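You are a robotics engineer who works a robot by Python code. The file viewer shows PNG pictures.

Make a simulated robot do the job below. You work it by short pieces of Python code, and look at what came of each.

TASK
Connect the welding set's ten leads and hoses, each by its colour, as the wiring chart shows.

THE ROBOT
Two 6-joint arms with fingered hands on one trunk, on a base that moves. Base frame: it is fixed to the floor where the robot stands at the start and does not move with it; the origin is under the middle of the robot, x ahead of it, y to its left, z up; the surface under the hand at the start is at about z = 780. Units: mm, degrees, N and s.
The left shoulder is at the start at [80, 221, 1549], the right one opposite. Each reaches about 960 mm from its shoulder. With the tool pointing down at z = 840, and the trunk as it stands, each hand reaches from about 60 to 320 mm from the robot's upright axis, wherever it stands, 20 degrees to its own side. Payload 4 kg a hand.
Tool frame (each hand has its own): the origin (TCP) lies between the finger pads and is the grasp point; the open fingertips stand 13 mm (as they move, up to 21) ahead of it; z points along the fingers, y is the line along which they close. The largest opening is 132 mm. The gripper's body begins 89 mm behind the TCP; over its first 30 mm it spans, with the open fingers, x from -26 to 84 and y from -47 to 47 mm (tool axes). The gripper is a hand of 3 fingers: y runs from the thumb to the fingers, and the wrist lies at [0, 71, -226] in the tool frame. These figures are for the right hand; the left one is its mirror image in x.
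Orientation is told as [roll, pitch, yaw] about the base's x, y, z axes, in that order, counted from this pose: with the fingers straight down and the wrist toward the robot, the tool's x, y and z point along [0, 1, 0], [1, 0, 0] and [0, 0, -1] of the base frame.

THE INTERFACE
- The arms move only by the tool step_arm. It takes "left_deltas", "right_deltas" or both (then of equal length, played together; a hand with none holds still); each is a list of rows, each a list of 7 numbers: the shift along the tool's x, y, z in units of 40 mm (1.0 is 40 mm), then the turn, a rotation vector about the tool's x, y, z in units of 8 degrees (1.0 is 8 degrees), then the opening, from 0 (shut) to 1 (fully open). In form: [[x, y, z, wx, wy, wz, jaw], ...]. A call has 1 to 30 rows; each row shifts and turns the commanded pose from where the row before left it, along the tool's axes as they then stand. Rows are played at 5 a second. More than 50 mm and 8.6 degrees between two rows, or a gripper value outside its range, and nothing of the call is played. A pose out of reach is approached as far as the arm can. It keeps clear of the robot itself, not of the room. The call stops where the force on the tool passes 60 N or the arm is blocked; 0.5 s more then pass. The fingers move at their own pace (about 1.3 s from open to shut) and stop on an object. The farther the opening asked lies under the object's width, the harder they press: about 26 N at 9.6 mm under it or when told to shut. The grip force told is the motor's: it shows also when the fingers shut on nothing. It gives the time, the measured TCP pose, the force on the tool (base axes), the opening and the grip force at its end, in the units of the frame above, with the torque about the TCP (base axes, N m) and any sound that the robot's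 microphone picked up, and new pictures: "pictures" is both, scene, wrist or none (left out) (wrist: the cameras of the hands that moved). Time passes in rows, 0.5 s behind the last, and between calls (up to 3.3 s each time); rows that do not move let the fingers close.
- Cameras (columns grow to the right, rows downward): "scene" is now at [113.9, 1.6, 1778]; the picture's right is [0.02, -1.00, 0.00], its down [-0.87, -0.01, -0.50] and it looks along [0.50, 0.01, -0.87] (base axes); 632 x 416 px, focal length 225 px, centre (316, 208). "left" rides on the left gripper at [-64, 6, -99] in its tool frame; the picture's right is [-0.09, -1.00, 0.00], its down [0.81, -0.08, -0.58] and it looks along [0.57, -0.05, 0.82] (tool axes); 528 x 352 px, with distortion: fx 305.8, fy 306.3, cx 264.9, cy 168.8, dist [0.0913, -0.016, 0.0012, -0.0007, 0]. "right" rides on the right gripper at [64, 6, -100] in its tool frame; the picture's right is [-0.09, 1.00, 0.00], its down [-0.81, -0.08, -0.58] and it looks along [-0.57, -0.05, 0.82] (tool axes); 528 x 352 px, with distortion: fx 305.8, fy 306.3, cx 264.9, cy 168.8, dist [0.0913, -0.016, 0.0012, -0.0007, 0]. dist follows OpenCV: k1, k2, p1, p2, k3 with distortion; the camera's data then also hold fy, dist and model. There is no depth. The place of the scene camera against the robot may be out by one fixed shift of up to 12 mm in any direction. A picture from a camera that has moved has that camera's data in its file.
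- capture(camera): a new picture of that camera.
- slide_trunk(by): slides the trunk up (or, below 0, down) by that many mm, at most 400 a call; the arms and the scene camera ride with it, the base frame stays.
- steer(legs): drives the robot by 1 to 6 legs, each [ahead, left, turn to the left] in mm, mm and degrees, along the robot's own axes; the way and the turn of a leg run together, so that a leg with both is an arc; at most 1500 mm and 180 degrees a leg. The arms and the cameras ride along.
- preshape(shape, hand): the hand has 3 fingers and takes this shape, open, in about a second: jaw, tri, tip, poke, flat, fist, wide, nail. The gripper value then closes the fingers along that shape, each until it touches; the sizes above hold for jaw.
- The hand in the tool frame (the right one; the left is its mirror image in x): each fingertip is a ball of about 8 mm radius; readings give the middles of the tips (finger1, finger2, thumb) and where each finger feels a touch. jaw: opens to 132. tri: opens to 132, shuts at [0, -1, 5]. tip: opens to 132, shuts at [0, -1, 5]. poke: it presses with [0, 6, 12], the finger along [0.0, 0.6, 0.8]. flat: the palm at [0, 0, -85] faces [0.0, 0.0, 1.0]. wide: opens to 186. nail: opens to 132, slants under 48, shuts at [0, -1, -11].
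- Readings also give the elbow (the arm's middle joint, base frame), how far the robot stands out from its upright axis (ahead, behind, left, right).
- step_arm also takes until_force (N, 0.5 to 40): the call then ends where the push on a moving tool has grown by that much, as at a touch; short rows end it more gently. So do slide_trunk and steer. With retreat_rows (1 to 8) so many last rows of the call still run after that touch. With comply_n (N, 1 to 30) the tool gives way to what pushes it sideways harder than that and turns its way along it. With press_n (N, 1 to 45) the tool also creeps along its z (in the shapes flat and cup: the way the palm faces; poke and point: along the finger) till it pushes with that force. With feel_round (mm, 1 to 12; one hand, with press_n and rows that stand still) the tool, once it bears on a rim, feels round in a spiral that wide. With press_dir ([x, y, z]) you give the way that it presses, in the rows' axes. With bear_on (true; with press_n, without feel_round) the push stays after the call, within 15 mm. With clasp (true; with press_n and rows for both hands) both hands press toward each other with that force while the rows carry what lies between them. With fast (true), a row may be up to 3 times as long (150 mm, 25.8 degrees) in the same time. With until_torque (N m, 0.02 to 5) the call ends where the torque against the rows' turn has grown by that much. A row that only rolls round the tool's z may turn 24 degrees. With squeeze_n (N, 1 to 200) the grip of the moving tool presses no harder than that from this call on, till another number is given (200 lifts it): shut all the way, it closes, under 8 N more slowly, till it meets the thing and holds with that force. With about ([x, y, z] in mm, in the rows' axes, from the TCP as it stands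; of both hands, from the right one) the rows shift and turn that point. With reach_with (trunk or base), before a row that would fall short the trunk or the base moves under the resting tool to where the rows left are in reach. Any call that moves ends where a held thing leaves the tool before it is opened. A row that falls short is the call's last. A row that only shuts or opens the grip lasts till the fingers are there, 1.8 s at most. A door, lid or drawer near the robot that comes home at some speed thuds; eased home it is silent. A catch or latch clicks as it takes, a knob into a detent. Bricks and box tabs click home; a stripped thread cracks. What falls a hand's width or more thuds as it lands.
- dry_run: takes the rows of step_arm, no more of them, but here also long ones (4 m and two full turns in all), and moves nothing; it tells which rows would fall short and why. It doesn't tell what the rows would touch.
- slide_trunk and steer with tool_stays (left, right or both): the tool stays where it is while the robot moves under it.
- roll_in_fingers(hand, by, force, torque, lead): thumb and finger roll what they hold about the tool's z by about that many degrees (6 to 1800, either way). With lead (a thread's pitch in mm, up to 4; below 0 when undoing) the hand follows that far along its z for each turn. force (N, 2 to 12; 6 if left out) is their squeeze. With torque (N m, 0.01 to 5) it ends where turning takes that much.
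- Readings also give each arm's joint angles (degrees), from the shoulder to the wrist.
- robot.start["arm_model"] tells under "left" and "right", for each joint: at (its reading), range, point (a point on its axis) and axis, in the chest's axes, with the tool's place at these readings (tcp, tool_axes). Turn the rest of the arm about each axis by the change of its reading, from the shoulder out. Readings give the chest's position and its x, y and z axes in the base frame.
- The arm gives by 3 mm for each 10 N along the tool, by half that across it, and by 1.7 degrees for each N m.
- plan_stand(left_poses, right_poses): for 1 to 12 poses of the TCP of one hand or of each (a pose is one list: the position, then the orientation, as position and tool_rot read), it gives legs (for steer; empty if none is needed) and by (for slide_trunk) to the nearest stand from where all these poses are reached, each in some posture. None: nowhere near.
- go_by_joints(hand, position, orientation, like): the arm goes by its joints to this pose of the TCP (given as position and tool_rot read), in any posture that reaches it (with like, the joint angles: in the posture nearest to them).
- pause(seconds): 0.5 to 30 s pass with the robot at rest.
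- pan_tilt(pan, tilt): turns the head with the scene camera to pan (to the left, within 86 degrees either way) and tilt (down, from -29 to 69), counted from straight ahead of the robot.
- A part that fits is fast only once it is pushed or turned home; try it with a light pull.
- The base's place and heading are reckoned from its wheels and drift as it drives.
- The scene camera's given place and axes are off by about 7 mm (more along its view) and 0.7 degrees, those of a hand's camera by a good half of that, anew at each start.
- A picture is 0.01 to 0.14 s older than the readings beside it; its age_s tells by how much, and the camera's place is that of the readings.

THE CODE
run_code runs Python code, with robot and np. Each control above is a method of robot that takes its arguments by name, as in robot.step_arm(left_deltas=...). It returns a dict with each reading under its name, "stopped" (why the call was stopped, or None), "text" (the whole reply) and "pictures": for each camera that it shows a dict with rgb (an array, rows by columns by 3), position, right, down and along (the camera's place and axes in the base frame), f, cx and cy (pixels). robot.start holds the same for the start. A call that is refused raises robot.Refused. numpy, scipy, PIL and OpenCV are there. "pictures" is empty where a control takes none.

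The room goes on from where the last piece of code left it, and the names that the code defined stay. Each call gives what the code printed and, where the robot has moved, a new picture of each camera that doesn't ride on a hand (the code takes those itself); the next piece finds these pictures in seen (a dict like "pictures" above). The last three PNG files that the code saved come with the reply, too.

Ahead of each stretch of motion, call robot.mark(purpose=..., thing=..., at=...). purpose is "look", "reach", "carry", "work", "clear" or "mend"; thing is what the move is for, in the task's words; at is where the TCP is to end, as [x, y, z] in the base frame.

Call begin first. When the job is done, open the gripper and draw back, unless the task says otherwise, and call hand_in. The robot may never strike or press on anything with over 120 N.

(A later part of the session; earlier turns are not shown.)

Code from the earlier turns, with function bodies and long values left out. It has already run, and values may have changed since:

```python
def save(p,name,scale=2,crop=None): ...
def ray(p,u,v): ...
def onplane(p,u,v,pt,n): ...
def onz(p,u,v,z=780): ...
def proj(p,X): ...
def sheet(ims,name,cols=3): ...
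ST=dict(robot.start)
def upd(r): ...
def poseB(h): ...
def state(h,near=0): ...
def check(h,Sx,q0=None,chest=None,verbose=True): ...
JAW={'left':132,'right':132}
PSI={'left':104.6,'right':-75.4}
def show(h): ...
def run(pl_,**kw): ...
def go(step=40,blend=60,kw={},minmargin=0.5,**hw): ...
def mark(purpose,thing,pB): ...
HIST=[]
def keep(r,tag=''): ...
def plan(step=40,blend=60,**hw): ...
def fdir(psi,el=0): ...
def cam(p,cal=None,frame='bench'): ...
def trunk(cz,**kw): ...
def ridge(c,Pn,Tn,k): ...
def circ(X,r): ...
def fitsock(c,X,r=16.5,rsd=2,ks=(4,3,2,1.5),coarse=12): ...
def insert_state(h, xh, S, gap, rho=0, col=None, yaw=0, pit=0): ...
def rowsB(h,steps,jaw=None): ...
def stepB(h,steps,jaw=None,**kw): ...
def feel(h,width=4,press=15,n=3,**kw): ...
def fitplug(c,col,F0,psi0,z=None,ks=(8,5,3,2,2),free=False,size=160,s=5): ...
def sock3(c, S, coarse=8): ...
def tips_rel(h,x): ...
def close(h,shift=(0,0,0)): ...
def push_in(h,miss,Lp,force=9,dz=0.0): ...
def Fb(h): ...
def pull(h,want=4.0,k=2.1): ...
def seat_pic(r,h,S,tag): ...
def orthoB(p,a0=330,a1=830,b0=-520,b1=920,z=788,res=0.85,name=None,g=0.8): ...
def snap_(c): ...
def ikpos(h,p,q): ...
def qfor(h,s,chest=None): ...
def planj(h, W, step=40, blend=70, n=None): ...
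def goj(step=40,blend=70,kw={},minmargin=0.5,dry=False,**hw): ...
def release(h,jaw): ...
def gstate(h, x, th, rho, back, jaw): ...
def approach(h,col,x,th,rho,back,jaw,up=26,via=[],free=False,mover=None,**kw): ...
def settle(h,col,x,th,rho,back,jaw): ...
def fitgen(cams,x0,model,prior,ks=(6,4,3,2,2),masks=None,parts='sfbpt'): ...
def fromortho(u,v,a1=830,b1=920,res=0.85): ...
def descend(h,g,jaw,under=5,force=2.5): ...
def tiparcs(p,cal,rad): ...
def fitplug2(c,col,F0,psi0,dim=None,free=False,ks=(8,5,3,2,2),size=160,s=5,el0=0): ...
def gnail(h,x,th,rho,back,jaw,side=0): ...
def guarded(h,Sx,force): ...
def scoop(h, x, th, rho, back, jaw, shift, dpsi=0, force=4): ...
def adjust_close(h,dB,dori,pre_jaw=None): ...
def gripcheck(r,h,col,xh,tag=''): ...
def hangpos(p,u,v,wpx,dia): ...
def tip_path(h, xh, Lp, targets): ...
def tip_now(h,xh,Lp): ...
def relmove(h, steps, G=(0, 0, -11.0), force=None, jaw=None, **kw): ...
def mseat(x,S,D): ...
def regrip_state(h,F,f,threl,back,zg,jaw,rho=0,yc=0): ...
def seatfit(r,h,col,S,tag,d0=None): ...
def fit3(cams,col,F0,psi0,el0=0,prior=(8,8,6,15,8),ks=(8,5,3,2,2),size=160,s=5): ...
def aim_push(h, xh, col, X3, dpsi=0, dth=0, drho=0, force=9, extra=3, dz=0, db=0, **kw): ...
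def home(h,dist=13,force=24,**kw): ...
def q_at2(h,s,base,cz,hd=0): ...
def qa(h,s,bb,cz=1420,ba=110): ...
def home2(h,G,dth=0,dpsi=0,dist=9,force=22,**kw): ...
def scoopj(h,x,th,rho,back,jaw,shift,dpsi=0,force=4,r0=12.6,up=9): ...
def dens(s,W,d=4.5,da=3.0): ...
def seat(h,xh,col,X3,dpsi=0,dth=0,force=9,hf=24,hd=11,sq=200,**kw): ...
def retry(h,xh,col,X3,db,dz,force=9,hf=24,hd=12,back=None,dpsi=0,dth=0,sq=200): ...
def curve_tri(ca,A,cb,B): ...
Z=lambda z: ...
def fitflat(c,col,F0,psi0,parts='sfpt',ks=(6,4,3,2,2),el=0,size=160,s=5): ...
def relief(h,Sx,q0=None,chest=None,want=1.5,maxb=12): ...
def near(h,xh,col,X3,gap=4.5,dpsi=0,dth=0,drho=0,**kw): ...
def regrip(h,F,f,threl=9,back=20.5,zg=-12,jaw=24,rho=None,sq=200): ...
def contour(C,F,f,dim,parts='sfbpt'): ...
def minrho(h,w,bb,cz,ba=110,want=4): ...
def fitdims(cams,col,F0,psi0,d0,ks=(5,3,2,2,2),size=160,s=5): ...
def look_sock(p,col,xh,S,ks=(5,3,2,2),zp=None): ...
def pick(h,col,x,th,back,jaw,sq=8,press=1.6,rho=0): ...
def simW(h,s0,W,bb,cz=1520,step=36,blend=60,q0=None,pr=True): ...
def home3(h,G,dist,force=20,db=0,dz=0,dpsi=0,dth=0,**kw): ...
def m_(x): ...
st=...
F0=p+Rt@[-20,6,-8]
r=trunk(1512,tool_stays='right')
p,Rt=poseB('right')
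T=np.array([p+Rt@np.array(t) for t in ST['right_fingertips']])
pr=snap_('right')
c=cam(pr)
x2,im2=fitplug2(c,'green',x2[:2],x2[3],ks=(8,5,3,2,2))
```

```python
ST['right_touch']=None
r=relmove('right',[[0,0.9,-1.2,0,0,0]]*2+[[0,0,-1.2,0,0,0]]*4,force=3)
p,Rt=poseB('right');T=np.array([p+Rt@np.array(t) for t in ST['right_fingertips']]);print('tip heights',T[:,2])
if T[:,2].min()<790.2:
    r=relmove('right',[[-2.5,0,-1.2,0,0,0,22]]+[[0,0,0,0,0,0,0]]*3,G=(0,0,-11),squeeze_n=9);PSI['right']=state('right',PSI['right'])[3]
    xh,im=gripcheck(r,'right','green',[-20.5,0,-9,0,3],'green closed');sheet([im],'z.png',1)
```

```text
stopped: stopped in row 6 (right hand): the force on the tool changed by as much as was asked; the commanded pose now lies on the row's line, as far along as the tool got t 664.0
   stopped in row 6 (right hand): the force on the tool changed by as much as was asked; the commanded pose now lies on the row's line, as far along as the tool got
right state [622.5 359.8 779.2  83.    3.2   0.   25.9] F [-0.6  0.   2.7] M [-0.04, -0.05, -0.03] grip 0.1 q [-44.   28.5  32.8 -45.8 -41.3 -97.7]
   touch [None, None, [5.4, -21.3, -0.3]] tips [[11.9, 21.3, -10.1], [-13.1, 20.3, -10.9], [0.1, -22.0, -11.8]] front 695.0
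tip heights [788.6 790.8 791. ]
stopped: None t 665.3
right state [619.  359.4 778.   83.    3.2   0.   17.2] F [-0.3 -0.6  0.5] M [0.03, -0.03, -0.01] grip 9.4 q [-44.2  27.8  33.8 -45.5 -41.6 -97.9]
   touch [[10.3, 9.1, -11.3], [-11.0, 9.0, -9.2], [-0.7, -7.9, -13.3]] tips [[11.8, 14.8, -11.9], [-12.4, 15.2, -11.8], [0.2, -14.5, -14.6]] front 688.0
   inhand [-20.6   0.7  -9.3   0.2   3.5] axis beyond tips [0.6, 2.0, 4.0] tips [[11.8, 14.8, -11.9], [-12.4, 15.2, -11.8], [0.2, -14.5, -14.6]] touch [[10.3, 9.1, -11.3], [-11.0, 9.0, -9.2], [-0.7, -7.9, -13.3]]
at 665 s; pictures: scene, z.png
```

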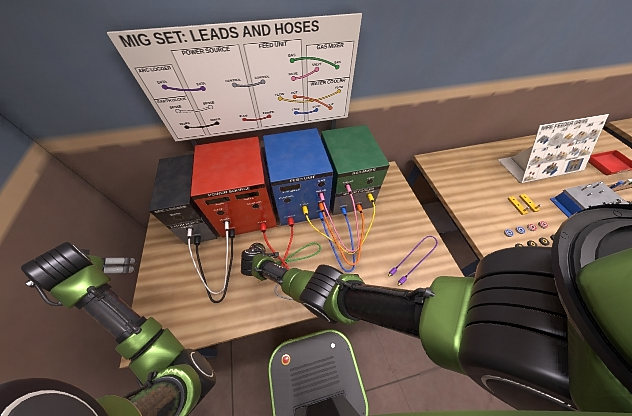

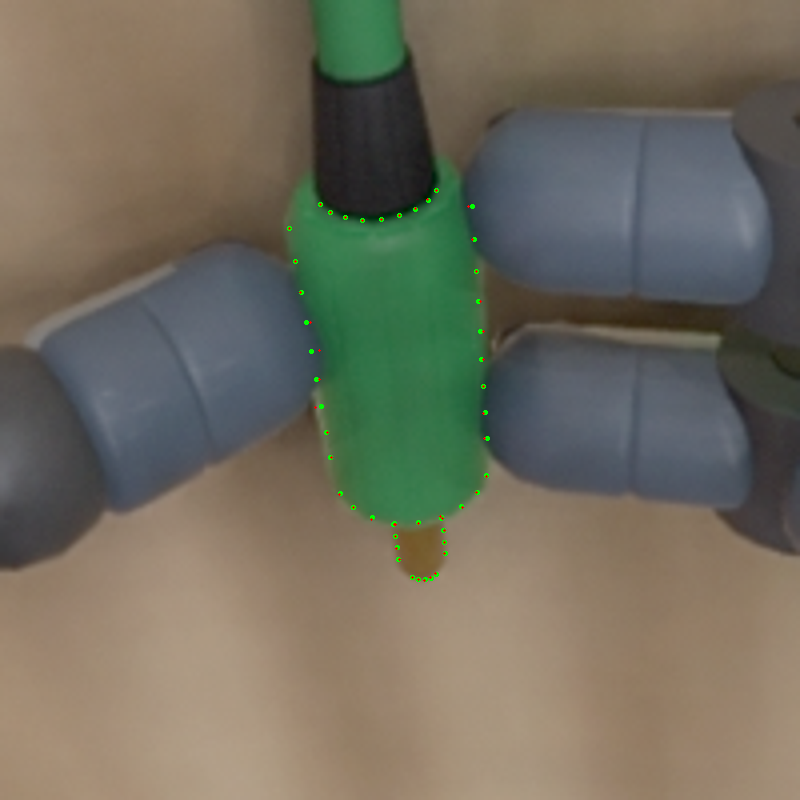

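```python
W=[[618,372,805,84,9,0,0],[613,448,880,85,27,0,0],[610,495,1020,76,47,0,0],[618,470,1200,50,68,0,0],[632,415,1385,14,85,0,0]]
pl_=plan(36,60,right=W);Q,e,mg=check('right',pl_['right'][0]);print(Q[:,1].min(),Q[:,2].max())
t=robot.dry_run(right_deltas=pl_['right'][1][:30])['text'];print(t[:200])
S=np.array([789,50,1045.])
gi=insert_state('right',xh,S,16.3+14,0,pit=0.5)
W2=[[628,405,1335,8,82,0,0],[615,330,1250,-12,68,0,0],[620,190,1140,-22,42,0,0],[680,80,1062,-8,15,0,0],gi]
simW('right',np.array(W[-1],float),W2,230,1513,q0=Q[-1],pr=True)
```

```text
right rows 22 ik err 0.0 min margin 22.2 at 0 [ -43.8   26.5   37.2  -43.3  -41.6 -100. ] end [-63.7  25.2 109.4 -87.1 -92.7 -47.8] clear [137.4 162.7 160.7 151.3 188.7 390.6 303.3]
8.68379416727205 112.85460746697609
every row is in reach
right fingertips at the last pose, as now bent (base frame): [[703.0, 254.0, 1375.0], [705.0, 254.0, 1399.0], [702.0, 224.0, 1387.0]]
right rows 19 ik err 0.0 min margin -12.0 at 9 [ -48.6   15.9  106.7  -73.6 -127.   -49.9] end [ -11.8   27.4   78.8  -42.  -107.1  -89.2] clear [ 38.   67.2  99.5  31.2 106.9 337.9 215.6]
[ 631.3  413.3 1376.5   13.    84.5    0. ] [-63.8  25.5 107.6 -87.4 -93.7 -46.6]
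[ 629.2  407.4 1351.1    9.8   82.8    0. ] [-64.2  24.6 105.2 -88.6 -97.2 -44.2]
[ 625.8  391.5 1322.1    4.6   79.6    0. ] [ -64.2   24.1  103.   -89.5 -102.9  -43.1]
[ 622.5  373.  1298.8   -0.5   76.     0. ] [ -63.8   23.8  101.5  -89.7 -108.5  -43.1]
[ 619.3  353.4 1276.9   -5.6   72.4    0. ] [ -62.9   23.6  100.4  -89.4 -113.9  -43.1]
[ 617.1  330.2 1253.6  -10.1   68.     0. ] [ -61.3   22.8  100.2  -87.8 -118.5  -43.7]
[ 616.3  304.2 1230.3  -13.5   63.2    0. ] [ -58.9   21.4  101.4  -85.1 -122.   -44.8]
[ 616.9  277.  1208.4  -15.8   58.2    0. ] [ -55.9   19.5  103.3  -81.7 -124.2  -46.6]
[ 617.9  249.6 1186.8  -17.7   53.1    0. ] [ -52.5   17.6  105.2  -77.8 -125.8  -48.3]
[ 619.4  222.1 1165.3  -19.5   47.9    0. ] [ -48.6   15.9  106.7  -73.6 -127.   -49.9]
[ 624.2  194.7 1144.3  -20.    42.4    0. ] [ -43.9   14.3  107.9  -68.6 -126.8  -52.5]
[ 633.2  167.8 1124.4  -18.8   36.4    0. ] [ -38.3   13.2  108.5  -63.1 -125.1  -56.7]
[ 645.   144.2 1107.5  -16.2   30.8    0. ] [ -32.8   13.   107.9  -58.1 -122.4  -62.2]
[ 657.3  121.6 1091.5  -13.3   25.2    0. ] [ -27.5   13.6  106.1  -53.6 -119.7  -68. ]
[ 670.8   99.7 1075.8  -10.4   19.7    0. ] [ -22.5   15.   102.7  -49.7 -117.1  -74. ]
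[ 688.1   79.9 1060.8   -7.2   14.3    0. ] [ -18.1   17.7   97.3  -46.5 -114.2  -79.7]
[ 711.5   63.5 1047.1   -3.8    9.1    0. ] [ -14.6   21.9   89.3  -43.9 -111.   -84.9]
[ 732.    52.9 1037.5   -1.1    5.3    0. ] [ -12.4   26.    81.6  -42.4 -108.1  -88.2]
[ 738.8   49.3 1034.3   -0.2    4.     0. ] [ -11.8   27.4   78.8  -42.  -107.1  -89.2]
at 665 s; pictures: scene
```

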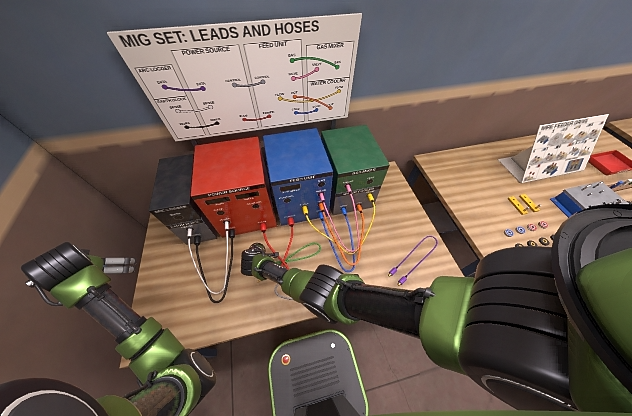

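```python
W2=[[628,405,1335,12,83,0,0],[612,325,1255,8,72,0,0],[610,185,1145,3,48,0,0],[675,78,1064,0,19,0,0],gi]
simW('right',np.array(W[-1],float),W2,230,1513,q0=Q[-1],pr=False)
mark('carry','green lead',insert_state('right',xh,S,0,0))
r=run(pl_,pictures='both',squeeze_n=8)
xh2,im=gripcheck(r,'right','green',xh,'green up');sheet([im],'z.png',1)
save(r['pictures']['scene'],'s.png',2);pl=snap_('left');save(pl,'l.png',2)
```

```text
right rows 19 ik err 0.0 min margin 7.0 at 15 [ -17.4   14.8  100.9  -45.4 -108.   -84.5] end [ -11.8   27.4   78.8  -42.  -107.1  -89.2] clear [ 38.   67.2  99.5  31.2 106.9 337.9 215.6]
stopped: None t 670.9
right state [ 632.6  412.3 1387.1   14.1   85.1    0.2   14.4] F [ 0.4 -0.5 -0.3] M [0.06, -0.04, 0.03] grip 7.8 q [-63.9  24.8 110.6 -87.2 -92.7 -48.3]
   inhand [-19.5   0.8 -10.6   0.2  -1.2] axis beyond tips [0.9, 0.6, 4.1] tips [[12.5, 14.5, -10.8], [-12.8, 14.5, -11.0], [-0.1, -13.6, -14.2]] touch [[10.9, 7.6, -9.5], [-12.3, 8.8, -9.9], [0.2, -7.6, -12.5]]
at 673 s; pictures: scene, z.png, s.png, l.png
```

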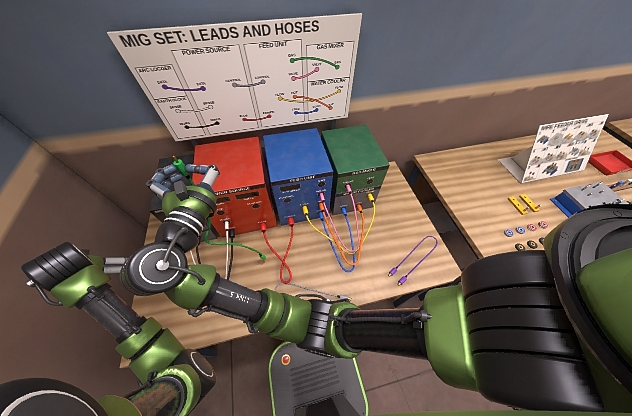

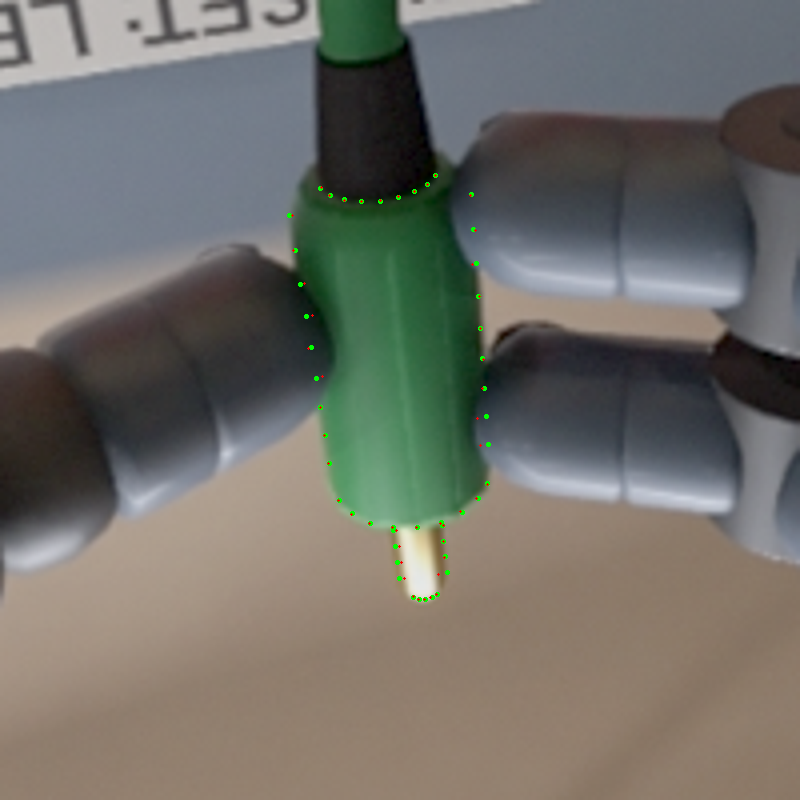

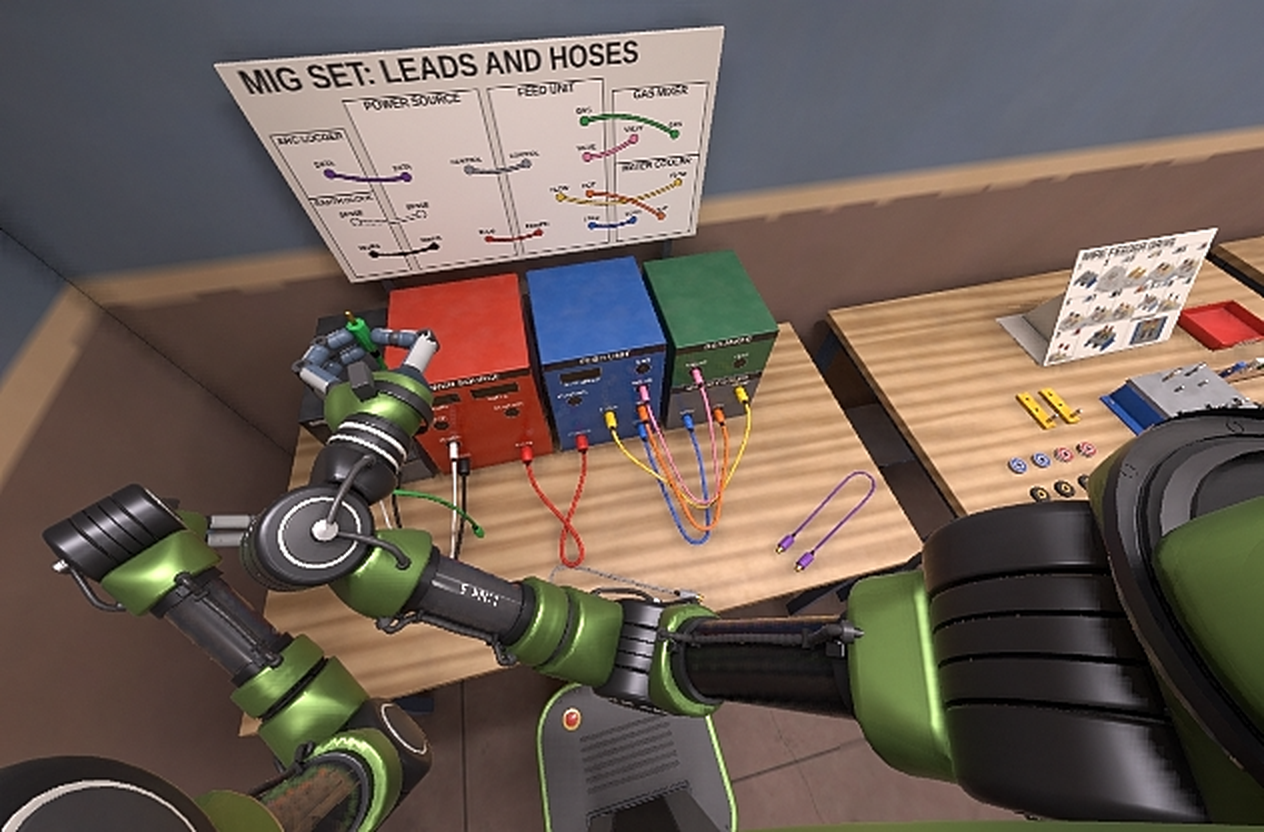

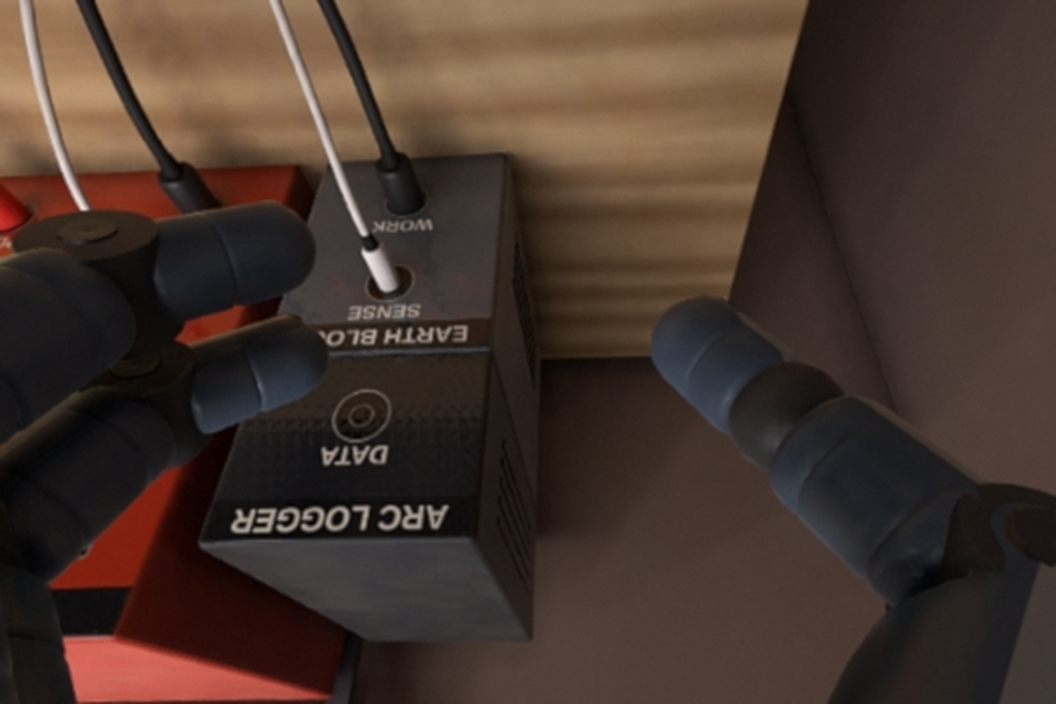

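```python
cs=cam(HIST[-3] if 'hand' not in HIST[-3] else r['pictures']['scene']);print([onz(cs,239.5,266,z) for z in (820,850)])
xh=xh2.copy();xh[4]=0.0
gi=insert_state('right',xh,S,16.3+14,0,pit=0.5)
W2=[[620,405,1335,13,83,0,0],[590,328,1262,10,73,0,0],[590,188,1150,5,49,0,0],[668,78,1066,1,18,2,0],gi]
pl_=plan(36,60,right=W2);Q,e,mg=check('right',pl_['right'][0])
if mg>1:
    r=run(pl_,pictures='both',squeeze_n=8)
    V=keep(r,'green pre');xh,X3,tip,f=look_sock(V['right'],'green',xh,S,ks=(8,5,3,2,2));save(V['right'],'r.png',2);print(r.get('right_touch'),ST['right_fingertips'])
    orthoB(V['scene'],b0=-520,b1=650,res=.7,name='o.png')
```

```text
[array([624.5, 448.8, 820. ]), array([611.7, 441.3, 850. ])]
right rows 19 ik err 0.0 min margin 5.8 at 16 [ -13.    21.9   89.4  -42.4 -109.2  -90. ] end [ -11.    29.2   76.   -41.7 -108.6  -91.2] clear [ 31.9  61.6  93.7  30.8 102.  327.3 205.4]
stopped: stopped in row 19 (right hand): the held thing left the tool; the commanded pose is now the measured one t 680.1
   stopped in row 19 (right hand): the held thing left the tool; the commanded pose is now the measured one
right state [ 696.3   65.1 1050.8    0.5   10.6    1.     0. ] F [-0.9  0.7  0.4] M [0.02, -0.01, -0.03] grip 3.3 q [ -14.6   17.2   97.2  -43.1 -109.3  -88.5]
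inhand [-16.8   1.5 -10.6   2.1   1.1] | socket [ 789.    47.3 1043.8] by size [ 786.4   47.6 1045.2] good 1.0 | tip [ 726.1   66.9 1066.2] dir [2.4 9.6] | miss [ 62.9 -19.5 -22.4] [ 60.3 -19.2 -21. ]
None [[12.2, 6.7, -8.9], [-12.2, 8.2, -11.6], [0.8, -7.9, -11.9]]
at 680 s; pictures: scene, z.png, r.png, o.png
```

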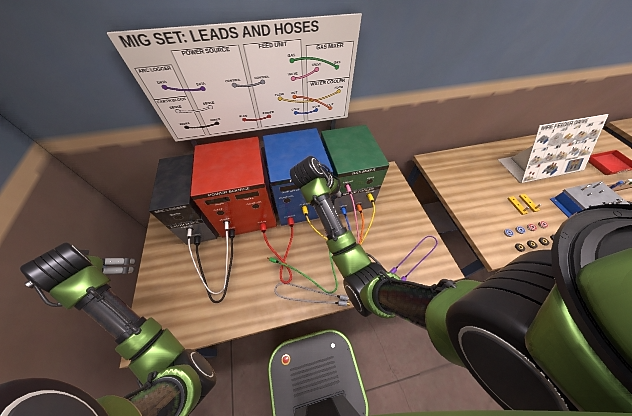

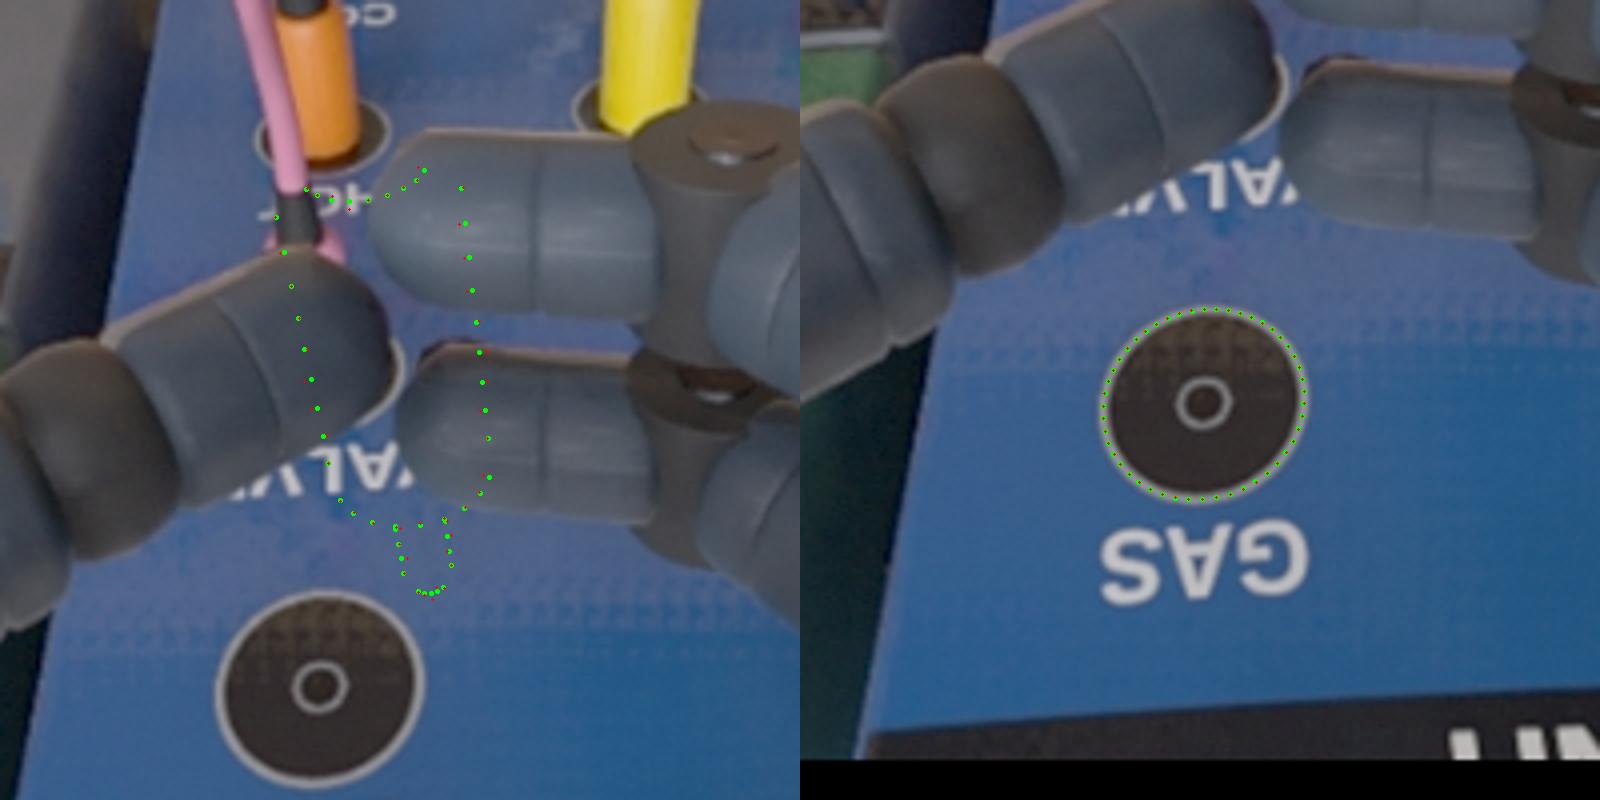

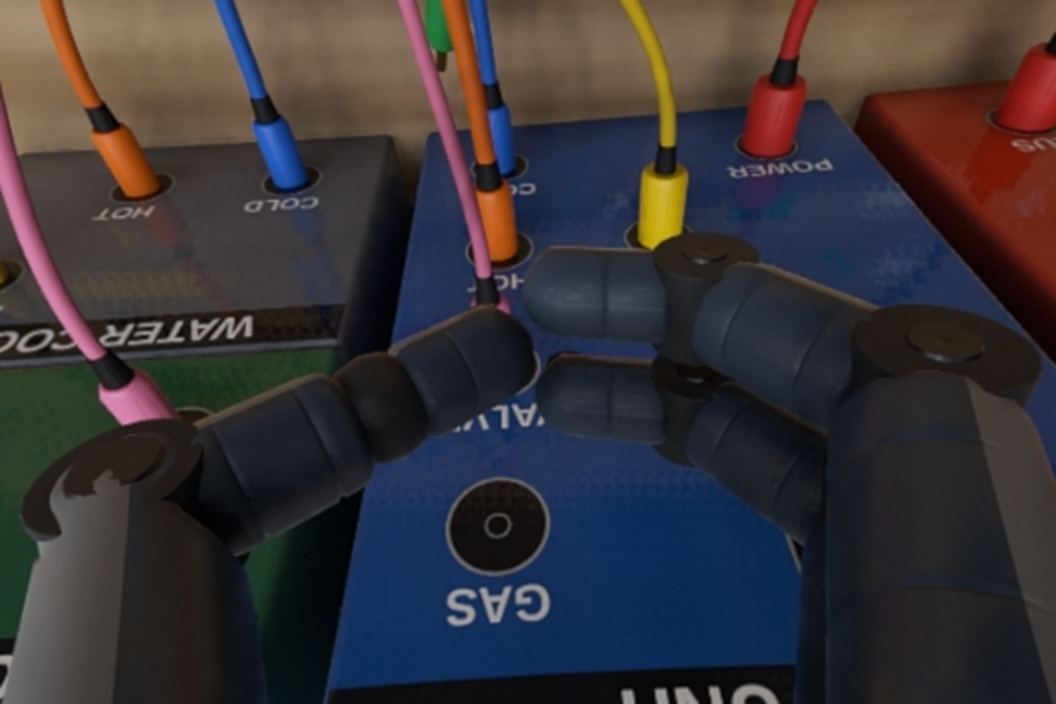

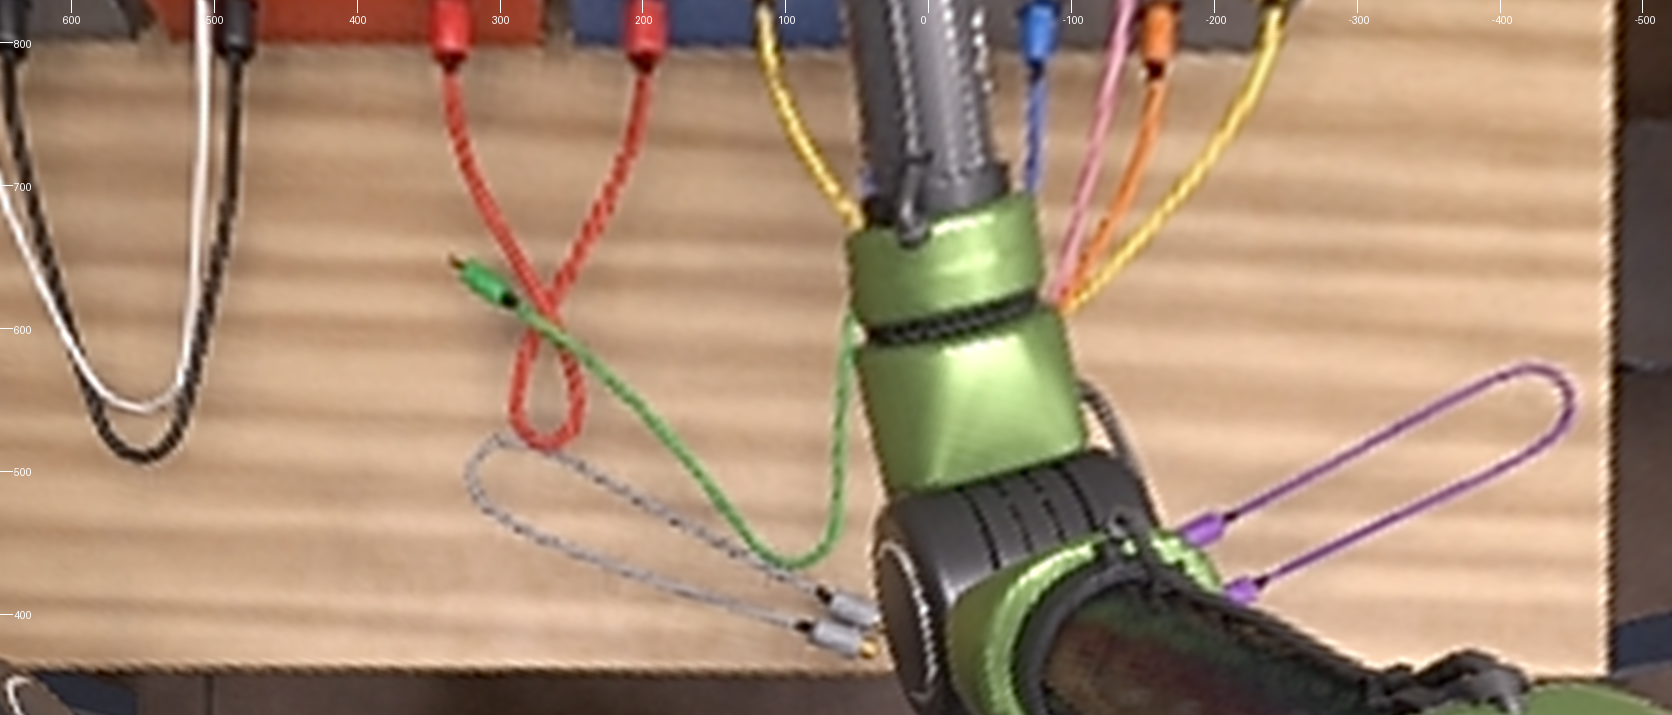

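```python
JAW['right']=0.
xg=np.array([630,318,800,55.])
g1=np.array([608,290,872,55,8,0,34.])
mark('mend','green lead',np.array([618,300,790.]))
r=go(step=36,blend=50,right=[[650,150,1010,22,10,0,24],g1],kw=dict(pictures='both'))
V=keep(r,'pre green');c=cam(V['right']);save(V['right'],'r.png',2);orthoB(V['scene'],b0=-520,b1=650,res=.7,name='o.png')
```

```text
right rows 11 ik err 0.0 min margin 6.8 at 0 [ -15.2   17.1   96.4  -42.8 -108.2  -88.9] end [-40.6  11.3  75.  -38.7 -71.9 -93.8] clear [ 95.6 121.8 156.5  77.1 157.3 391.3 273.1]
stopped: None t 683.1
right state [609.1 290.6 872.1  54.8   8.1   0.1  32.6] F [-0.5 -0.2 -1.1] M [0.03, -0.03, 0.03] grip 0.0 q [-41.   11.   75.7 -38.8 -72.4 -93.5]
at 683 s; pictures: scene, r.png, o.png
```

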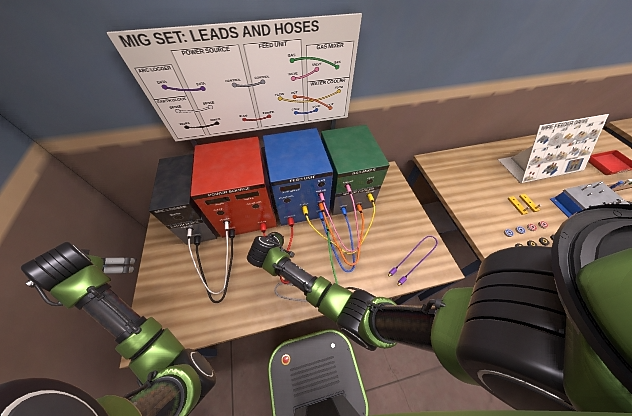

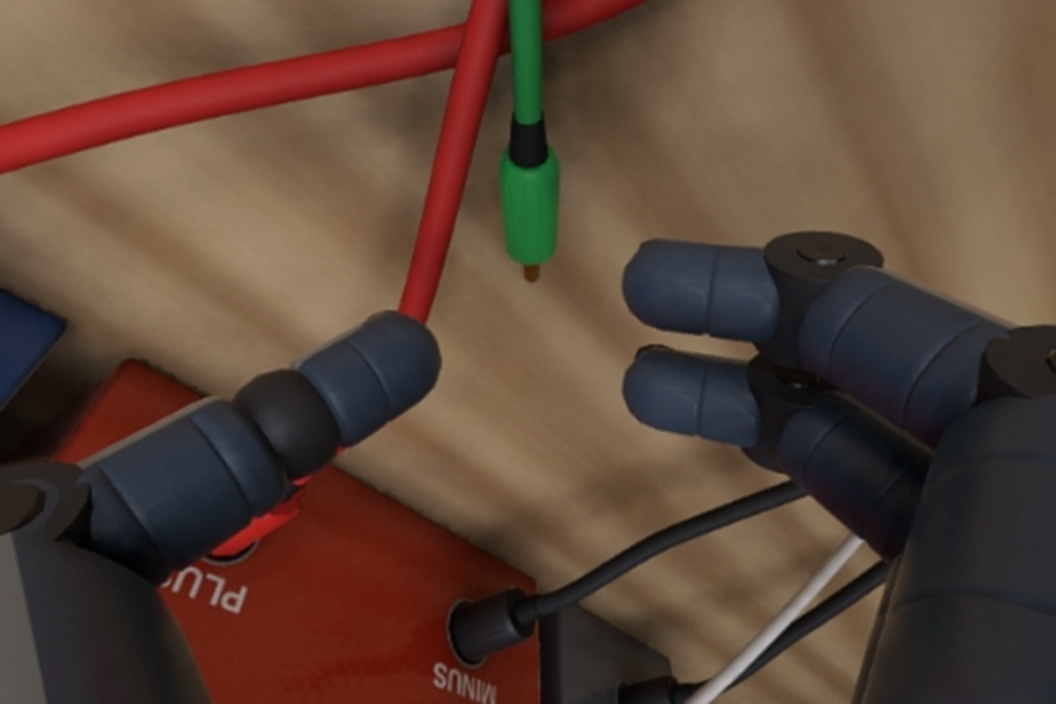

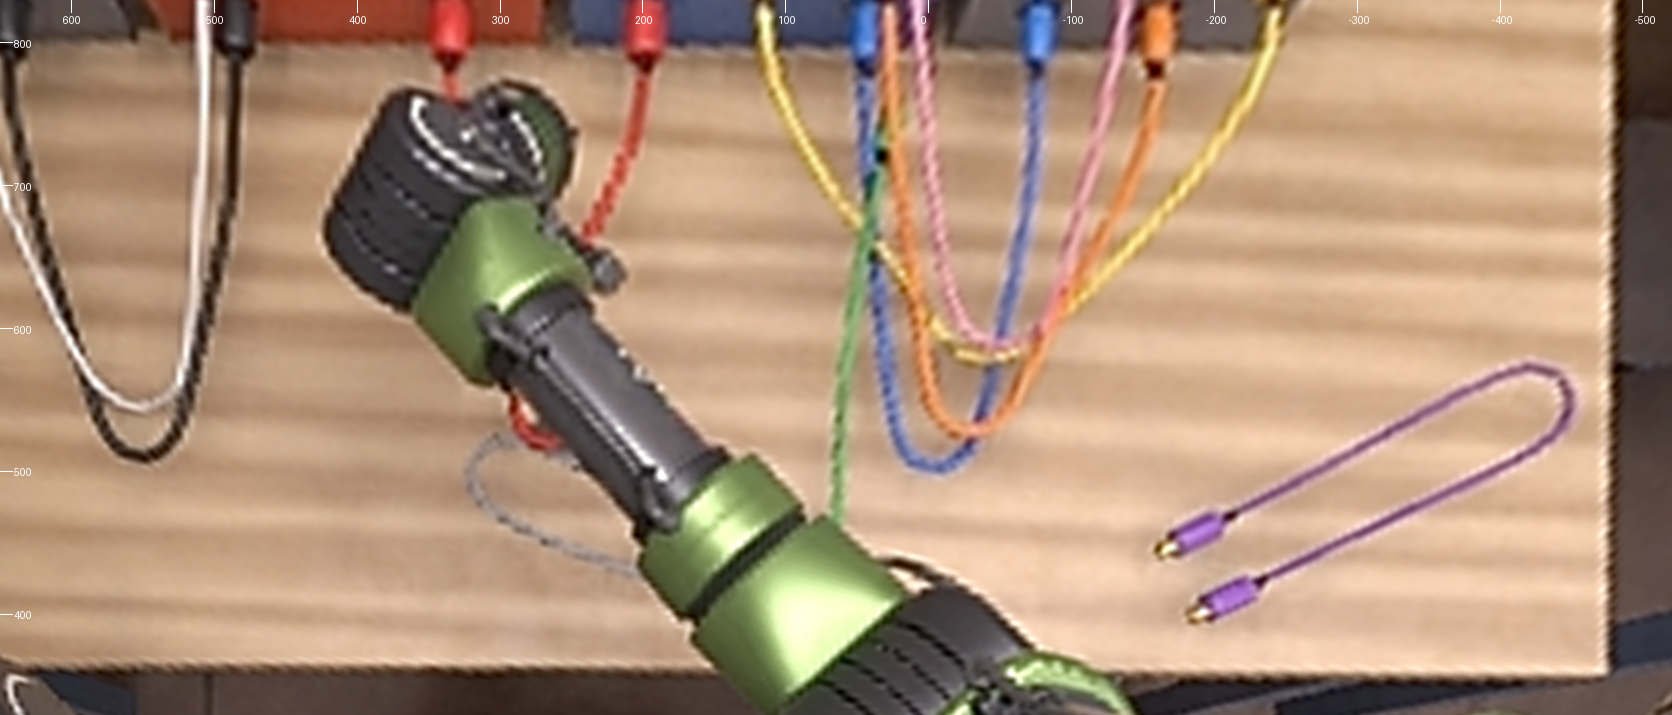

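```python
Rr=hangpos(V['right'],264.5,85,29.5,16);print('rear',Rr)
for el in (0,-10):
    x,sd,ims=fit3([c],'green',Rr+34*fdir(55,el),55,el0=el,prior=(10,10,10,15,10),ks=(10,6,4,3,2,2),size=110,s=7);print(x,sd)
sheet(ims,'z.png',1)
# red strand: its width in this picture gives the distance
g=V['right']['rgb'].astype(float);red=g[...,0]-g[...,1]
for v in (10,40,70,100,130,150):
    row=red[v,190:262];i=np.where(row>0.5*(row.max()+np.median(row)))[0];u=190+i.mean();print(v,u,len(i),hangpos(V['right'],u,v,len(i)*0.97,10.4))
pS=[p for p in HIST if p['tag']=='green pre' and 'hand' not in p][-1];cs=cam(pS)
for a_,b_ in ((640,283),(670,303),(700,320)):
    o,d=ray(cs,*proj(cs,[[a_,b_,788]])[0])
    P=[o+d*((z-o[2])/d[2]) for z in (795,805,815,825)];print([(p.round(0).tolist(),proj(c,p)[0].round(0).tolist()) for p in P])
```

```text
rear [607.4 291.6 811. ]
[626.3 314.4 802.1  50.8 -12.9] [0.6 0.8 1.3 0.2 0.6]
[626.4 314.5 801.9  50.9 -12.9] [0.6 0.8 1.3 0.2 0.6]
10 242.0 17 [604.3 267.8 755. ]
40 228.4 20 [610.1 265.7 796.6]
70 228.0 17 [628.6 282.  779.7]
100 221.0 17 [641.  289.2 792.3]
130 213.0 15 [666.8 305.2 784. ]
150 207.5 14 [685.2 316.3 781.5]
[([637.0, 282.0, 795.0], [217.0, 91.0]), ([633.0, 282.0, 805.0], [220.0, 94.0]), ([628.0, 281.0, 815.0], [223.0, 98.0]), ([624.0, 280.0, 825.0], [226.0, 103.0])]
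[([667.0, 302.0, 795.0], [208.0, 137.0]), ([662.0, 301.0, 805.0], [210.0, 142.0]), ([658.0, 300.0, 815.0], [212.0, 147.0]), ([653.0, 300.0, 825.0], [215.0, 153.0])]
[([697.0, 319.0, 795.0], [198.0, 171.0]), ([692.0, 318.0, 805.0], [199.0, 177.0]), ([687.0, 317.0, 815.0], [201.0, 183.0]), ([682.0, 316.0, 825.0], [202.0, 189.0])]
at 683 s; pictures: z.png
```

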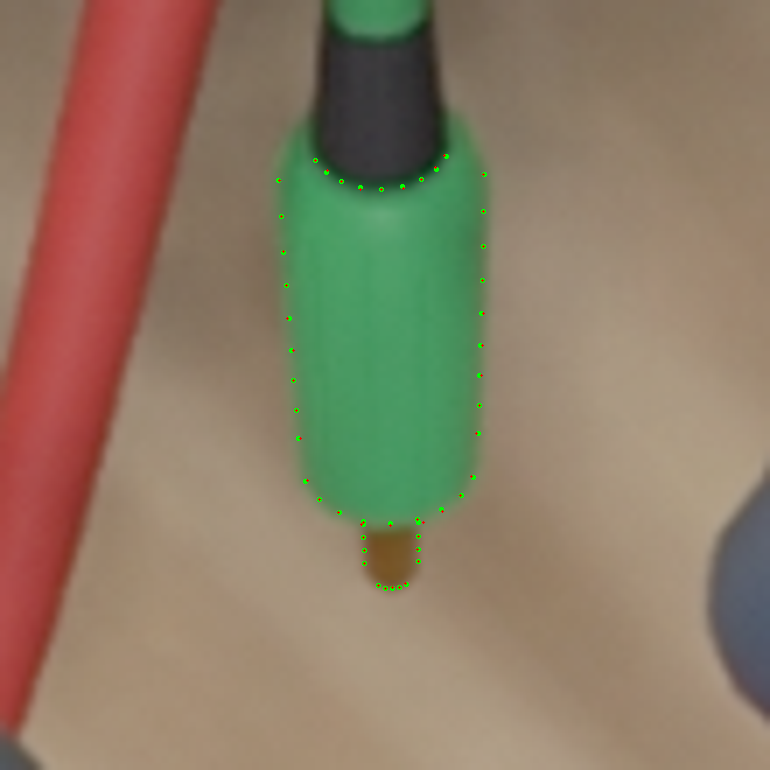

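```python
c1=c;xP=x.copy()
F=xP[:3];f=fdir(xP[3],xP[4]);g=regrip_state('right',F,f,11,20.5,-3,30,0);print(g,qa('right',g,230,1513,109))
u_=np.array([np.sin(np.radians(xP[3])),-np.cos(np.radians(xP[3])),0])
gp=g.copy();gp[:3]+=36*fdir(xP[3])-5.5*u_;gp[2]=846;print(gp,qa('right',np.r_[gp[:2],805,gp[3:]],230,1513,109))
r=upd(robot.preshape(shape='jaw',hand='right'));JAW['right']=132
r=go(step=12,blend=20,right=[gp],kw=dict(pictures='wrist'))
if ST['right_gripper_width']>36: r=stepB('right',[[0,0,0]],jaw=30,pictures='wrist')
V=keep(r,'pre green');c=cam(V['right']);save(V['right'],'r.png',2)
x,sd,ims=fit3([c1,c],'green',xP[:3],xP[3],el0=xP[4],prior=(5,5,5,8,8),ks=(8,5,3,2,2));print(x,sd);sheet(ims,'z.png',2);print(ST['right_fingertips'])
```

```text
[613.7 298.9 803.5  50.9  -1.9   0.   30. ] ([-42, 28, 39, -43, -68, -82], 24)
[632.2 330.3 846.   50.9  -1.9   0.   30. ] None
right rows 8 ik err 0.0 min margin 27.5 at 7 [-43.4  30.2  42.5 -41.8 -73.6 -85.5] end [-43.4  30.2  42.5 -41.8 -73.6 -85.5] clear [120.4 137.7 175.7 137.8 153.1 378.  278.6]
stopped: None t 686.9
right state [632.3 333.7 845.2  51.1  -1.9   0.   30.3] F [-0.4 -0.5 -0.8] M [0.03, 0.01, 0.0] grip 0.0 q [-43.8  29.7  43.3 -42.  -73.8 -85.5]
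[627.8 316.9 798.5  51.  -10.7] [0.1 0.1 0.3 0.2 0.3]
[[11.9, 23.5, 4.6], [-11.8, 23.0, 5.1], [0.2, -23.7, 4.9]]
at 687 s; pictures: scene, r.png, z.png
```

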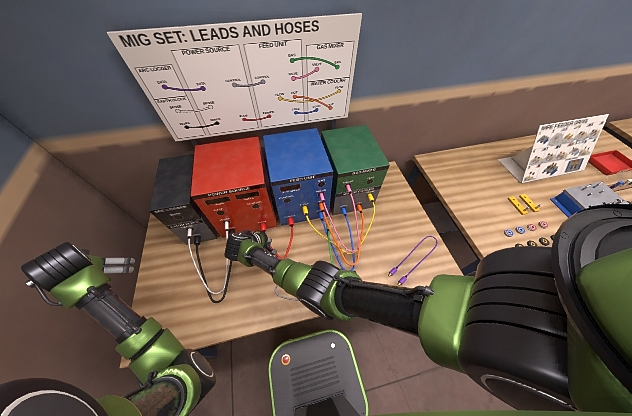

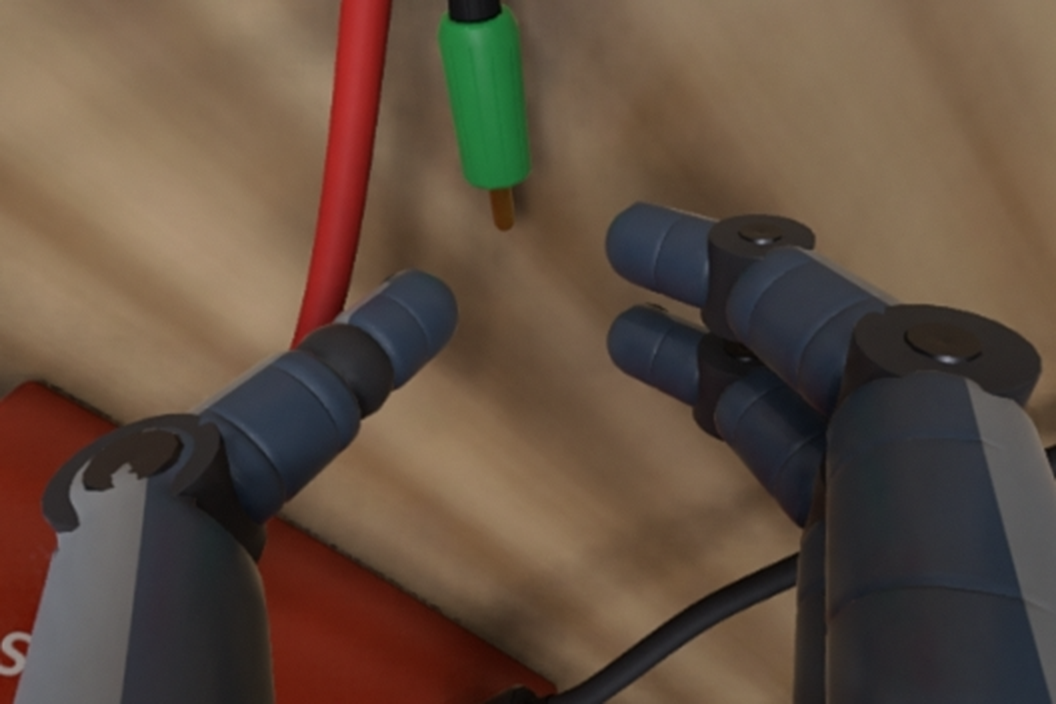

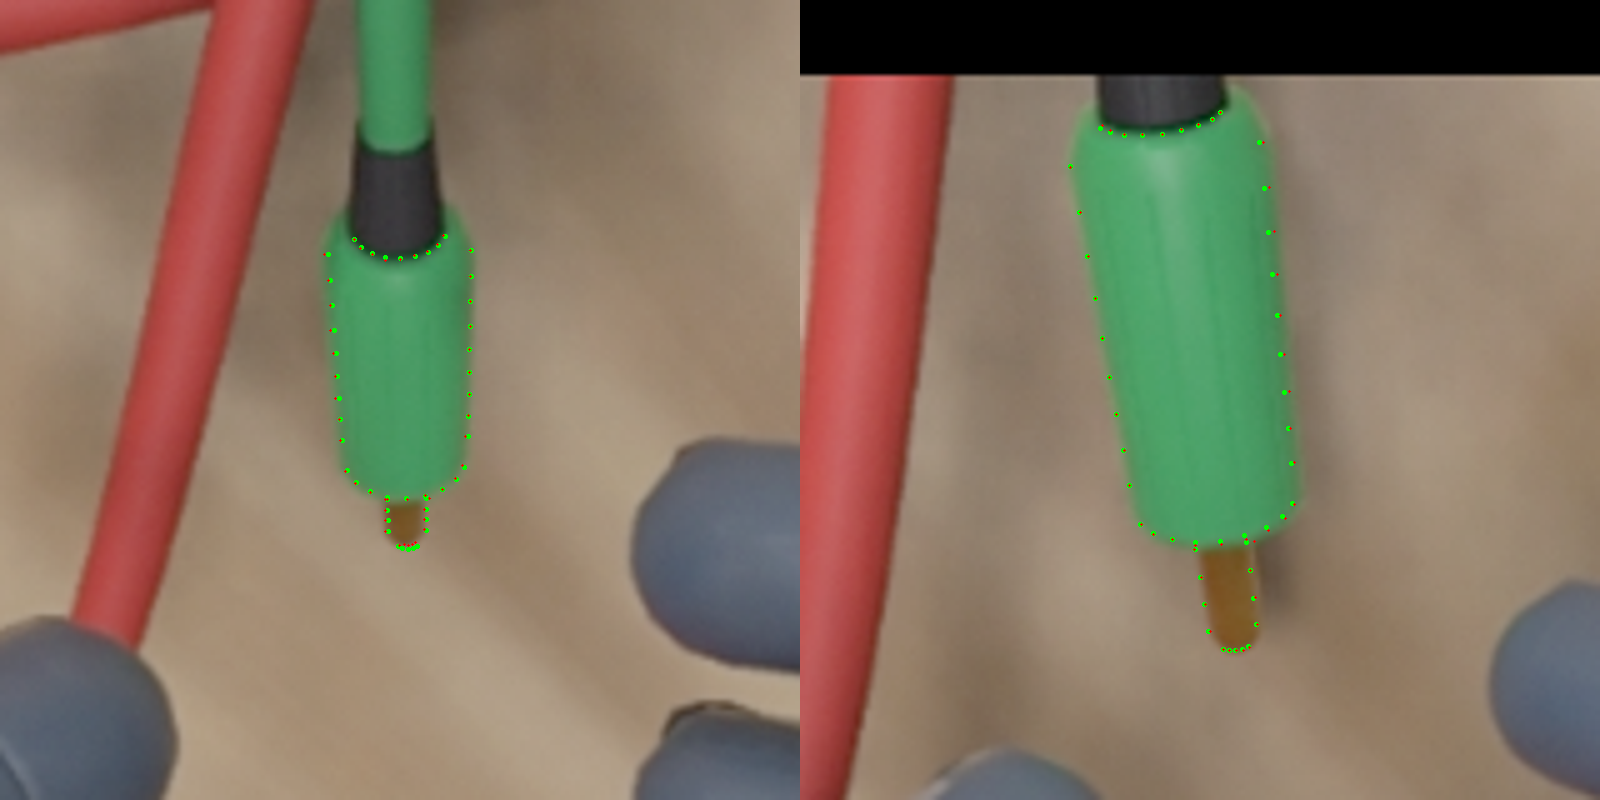

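```python
for cc in (c1,c):
    x_,sd,_=fit3([cc],'green',x[:3],x[3],el0=x[4],prior=(8,8,8,8,8),ks=(3,2,2));print(x_,sd)
ct=cam(V['right'],frame='tool')
for nm,uv,xx_ in (('tip',(207,156),0),('ring',(172,184),0),('disc',(67,230),10),('ftip',(322,122),12),('fdisc',(380,118),22),('fdisc2',(472,172),22)):
    print(nm,onplane(ct,*uv,[xx_,0,0],[1,0,0]))
def redline(p,rows,u0,u1):
    g=p['rgb'].astype(float);red=g[...,0]-1.3*g[...,1];o=[]
    for v in rows:
        row=red[v,u0:u1];i=np.where(row>0.5*(row.max()+np.median(row)))[0];o.append((u0+i.mean(),v))
    return np.array(o)
p1=[p for p in HIST if p['tag']=='pre green' and p.get('hand')=='right'][-2]
L1=redline(p1,range(50,156,5),180,250);L2=redline(V['right'],range(5,150,20),130,215)
for u,v in L2:
    o,d=ray(c,u,v);ts=np.arange(90,220,.5);P=o+d*ts[:,None];q=proj(c1,P);ok=(q[:,1]>45)&(q[:,1]<200)
    pf=np.polyfit(L1[:,1],L1[:,0],1);e=np.abs(q[:,0]-np.polyval(pf,q[:,1]))+1e3*~ok;k=e.argmin();d_=P[k]-x[:3]
    print(P[k],round(e[k],1),'along',(d_@fdir(x[3])).round(1),'u',(d_@u_).round(1))
```

```text
[626.4 314.6 801.8  50.9 -12.7] [0.6 0.8 1.3 0.2 0.6]
[626.5 316.3 802.4  50.6 -13.4] [0.2 0.2 0.7 0.2 0.7]
tip [  0.  -23.8   5.1]
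ring [  0.  -34.  -12.6]
disc [ 10.  -51.4 -42.9]
ftip [12.  23.4  3.6]
fdisc [ 22.   37.6 -16.5]
fdisc2 [ 22.   48.2 -45.9]
[620.3 275.2 812.4] 0.0 along -37.0 u 20.5
[626.4 279.  812.7] 0.1 along -30.3 u 22.8
[632.6 282.8 814.4] 0.1 along -23.4 u 25.2
[639.4 287.  815.2] 0.0 along -15.9 u 27.8
[646.3 291.1 817.5] 0.1 along -8.4 u 30.6
[653.5 295.6 819.5] 0.0 along -0.3 u 33.3
[660.4 299.7 823.5] 0.0 along 7.2 u 36.1
[667.5 304.1 827.2] 0.1 along 15.1 u 38.8
at 687 s; pictures: none, as the robot has not moved
```

```python
xP=np.array([627.0,316.2,801.0,50.8,-12.3]);F=xP[:3];f=fdir(xP[3],xP[4])
g=regrip_state('right',F,f,10.4,20.5,4.2,26,0);g[:3]-=3.2*u_;print(g)
a=g.copy();a[:3]+=25*fdir(xP[3]);a[2]=823;b=g.copy();b[:3]+=16*fdir(xP[3]);b[2]=g[2]+3
s=state('right',PSI['right']);s[6]=JAW['right']
Sx=dens(s,[a,b,g],4.8)
r=guarded('right',Sx,4.5)
V=keep(r,'at green');c=cam(V['right']);save(V['right'],'r.png',2)
x,sd,ims=fit3([c],'green',xP[:3],xP[3],el0=xP[4],prior=(5,5,5,8,8),ks=(10,6,4,3,2,2));print(x,sd);sheet(ims,'z.png',1)
p_,Rt=poseB('right');print('in tool',Rt.T@(x[:3]-p_),Rt.T@(x[:3]-20.5*fdir(x[3],x[4])-p_),ST['right_fingertips'])
```

```text
[611.9 302.8 809.6  50.8  -1.9   0.   26. ]
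stopped: None t 690.2
right state [613.  302.1 810.4  50.8  -2.   -0.3  26. ] F [0.9 2.2 2.1] M [-0.05, -0.04, 0.13] grip 0.0 q [-42.8  25.   44.7 -42.9 -71.  -83.5]
   touch None
[625.8 313.8 804.5  50.6 -13.5] [0.4 0.4 0.6 0.2 0.4]
in tool [-17.3  -2.5   5.3] [ 2.8 -2.4  1.2] [[11.7, 21.7, 4.3], [-12.0, 21.8, 5.3], [0.2, -22.6, 4.9]]
at 690 s; pictures: scene, r.png, z.png
```

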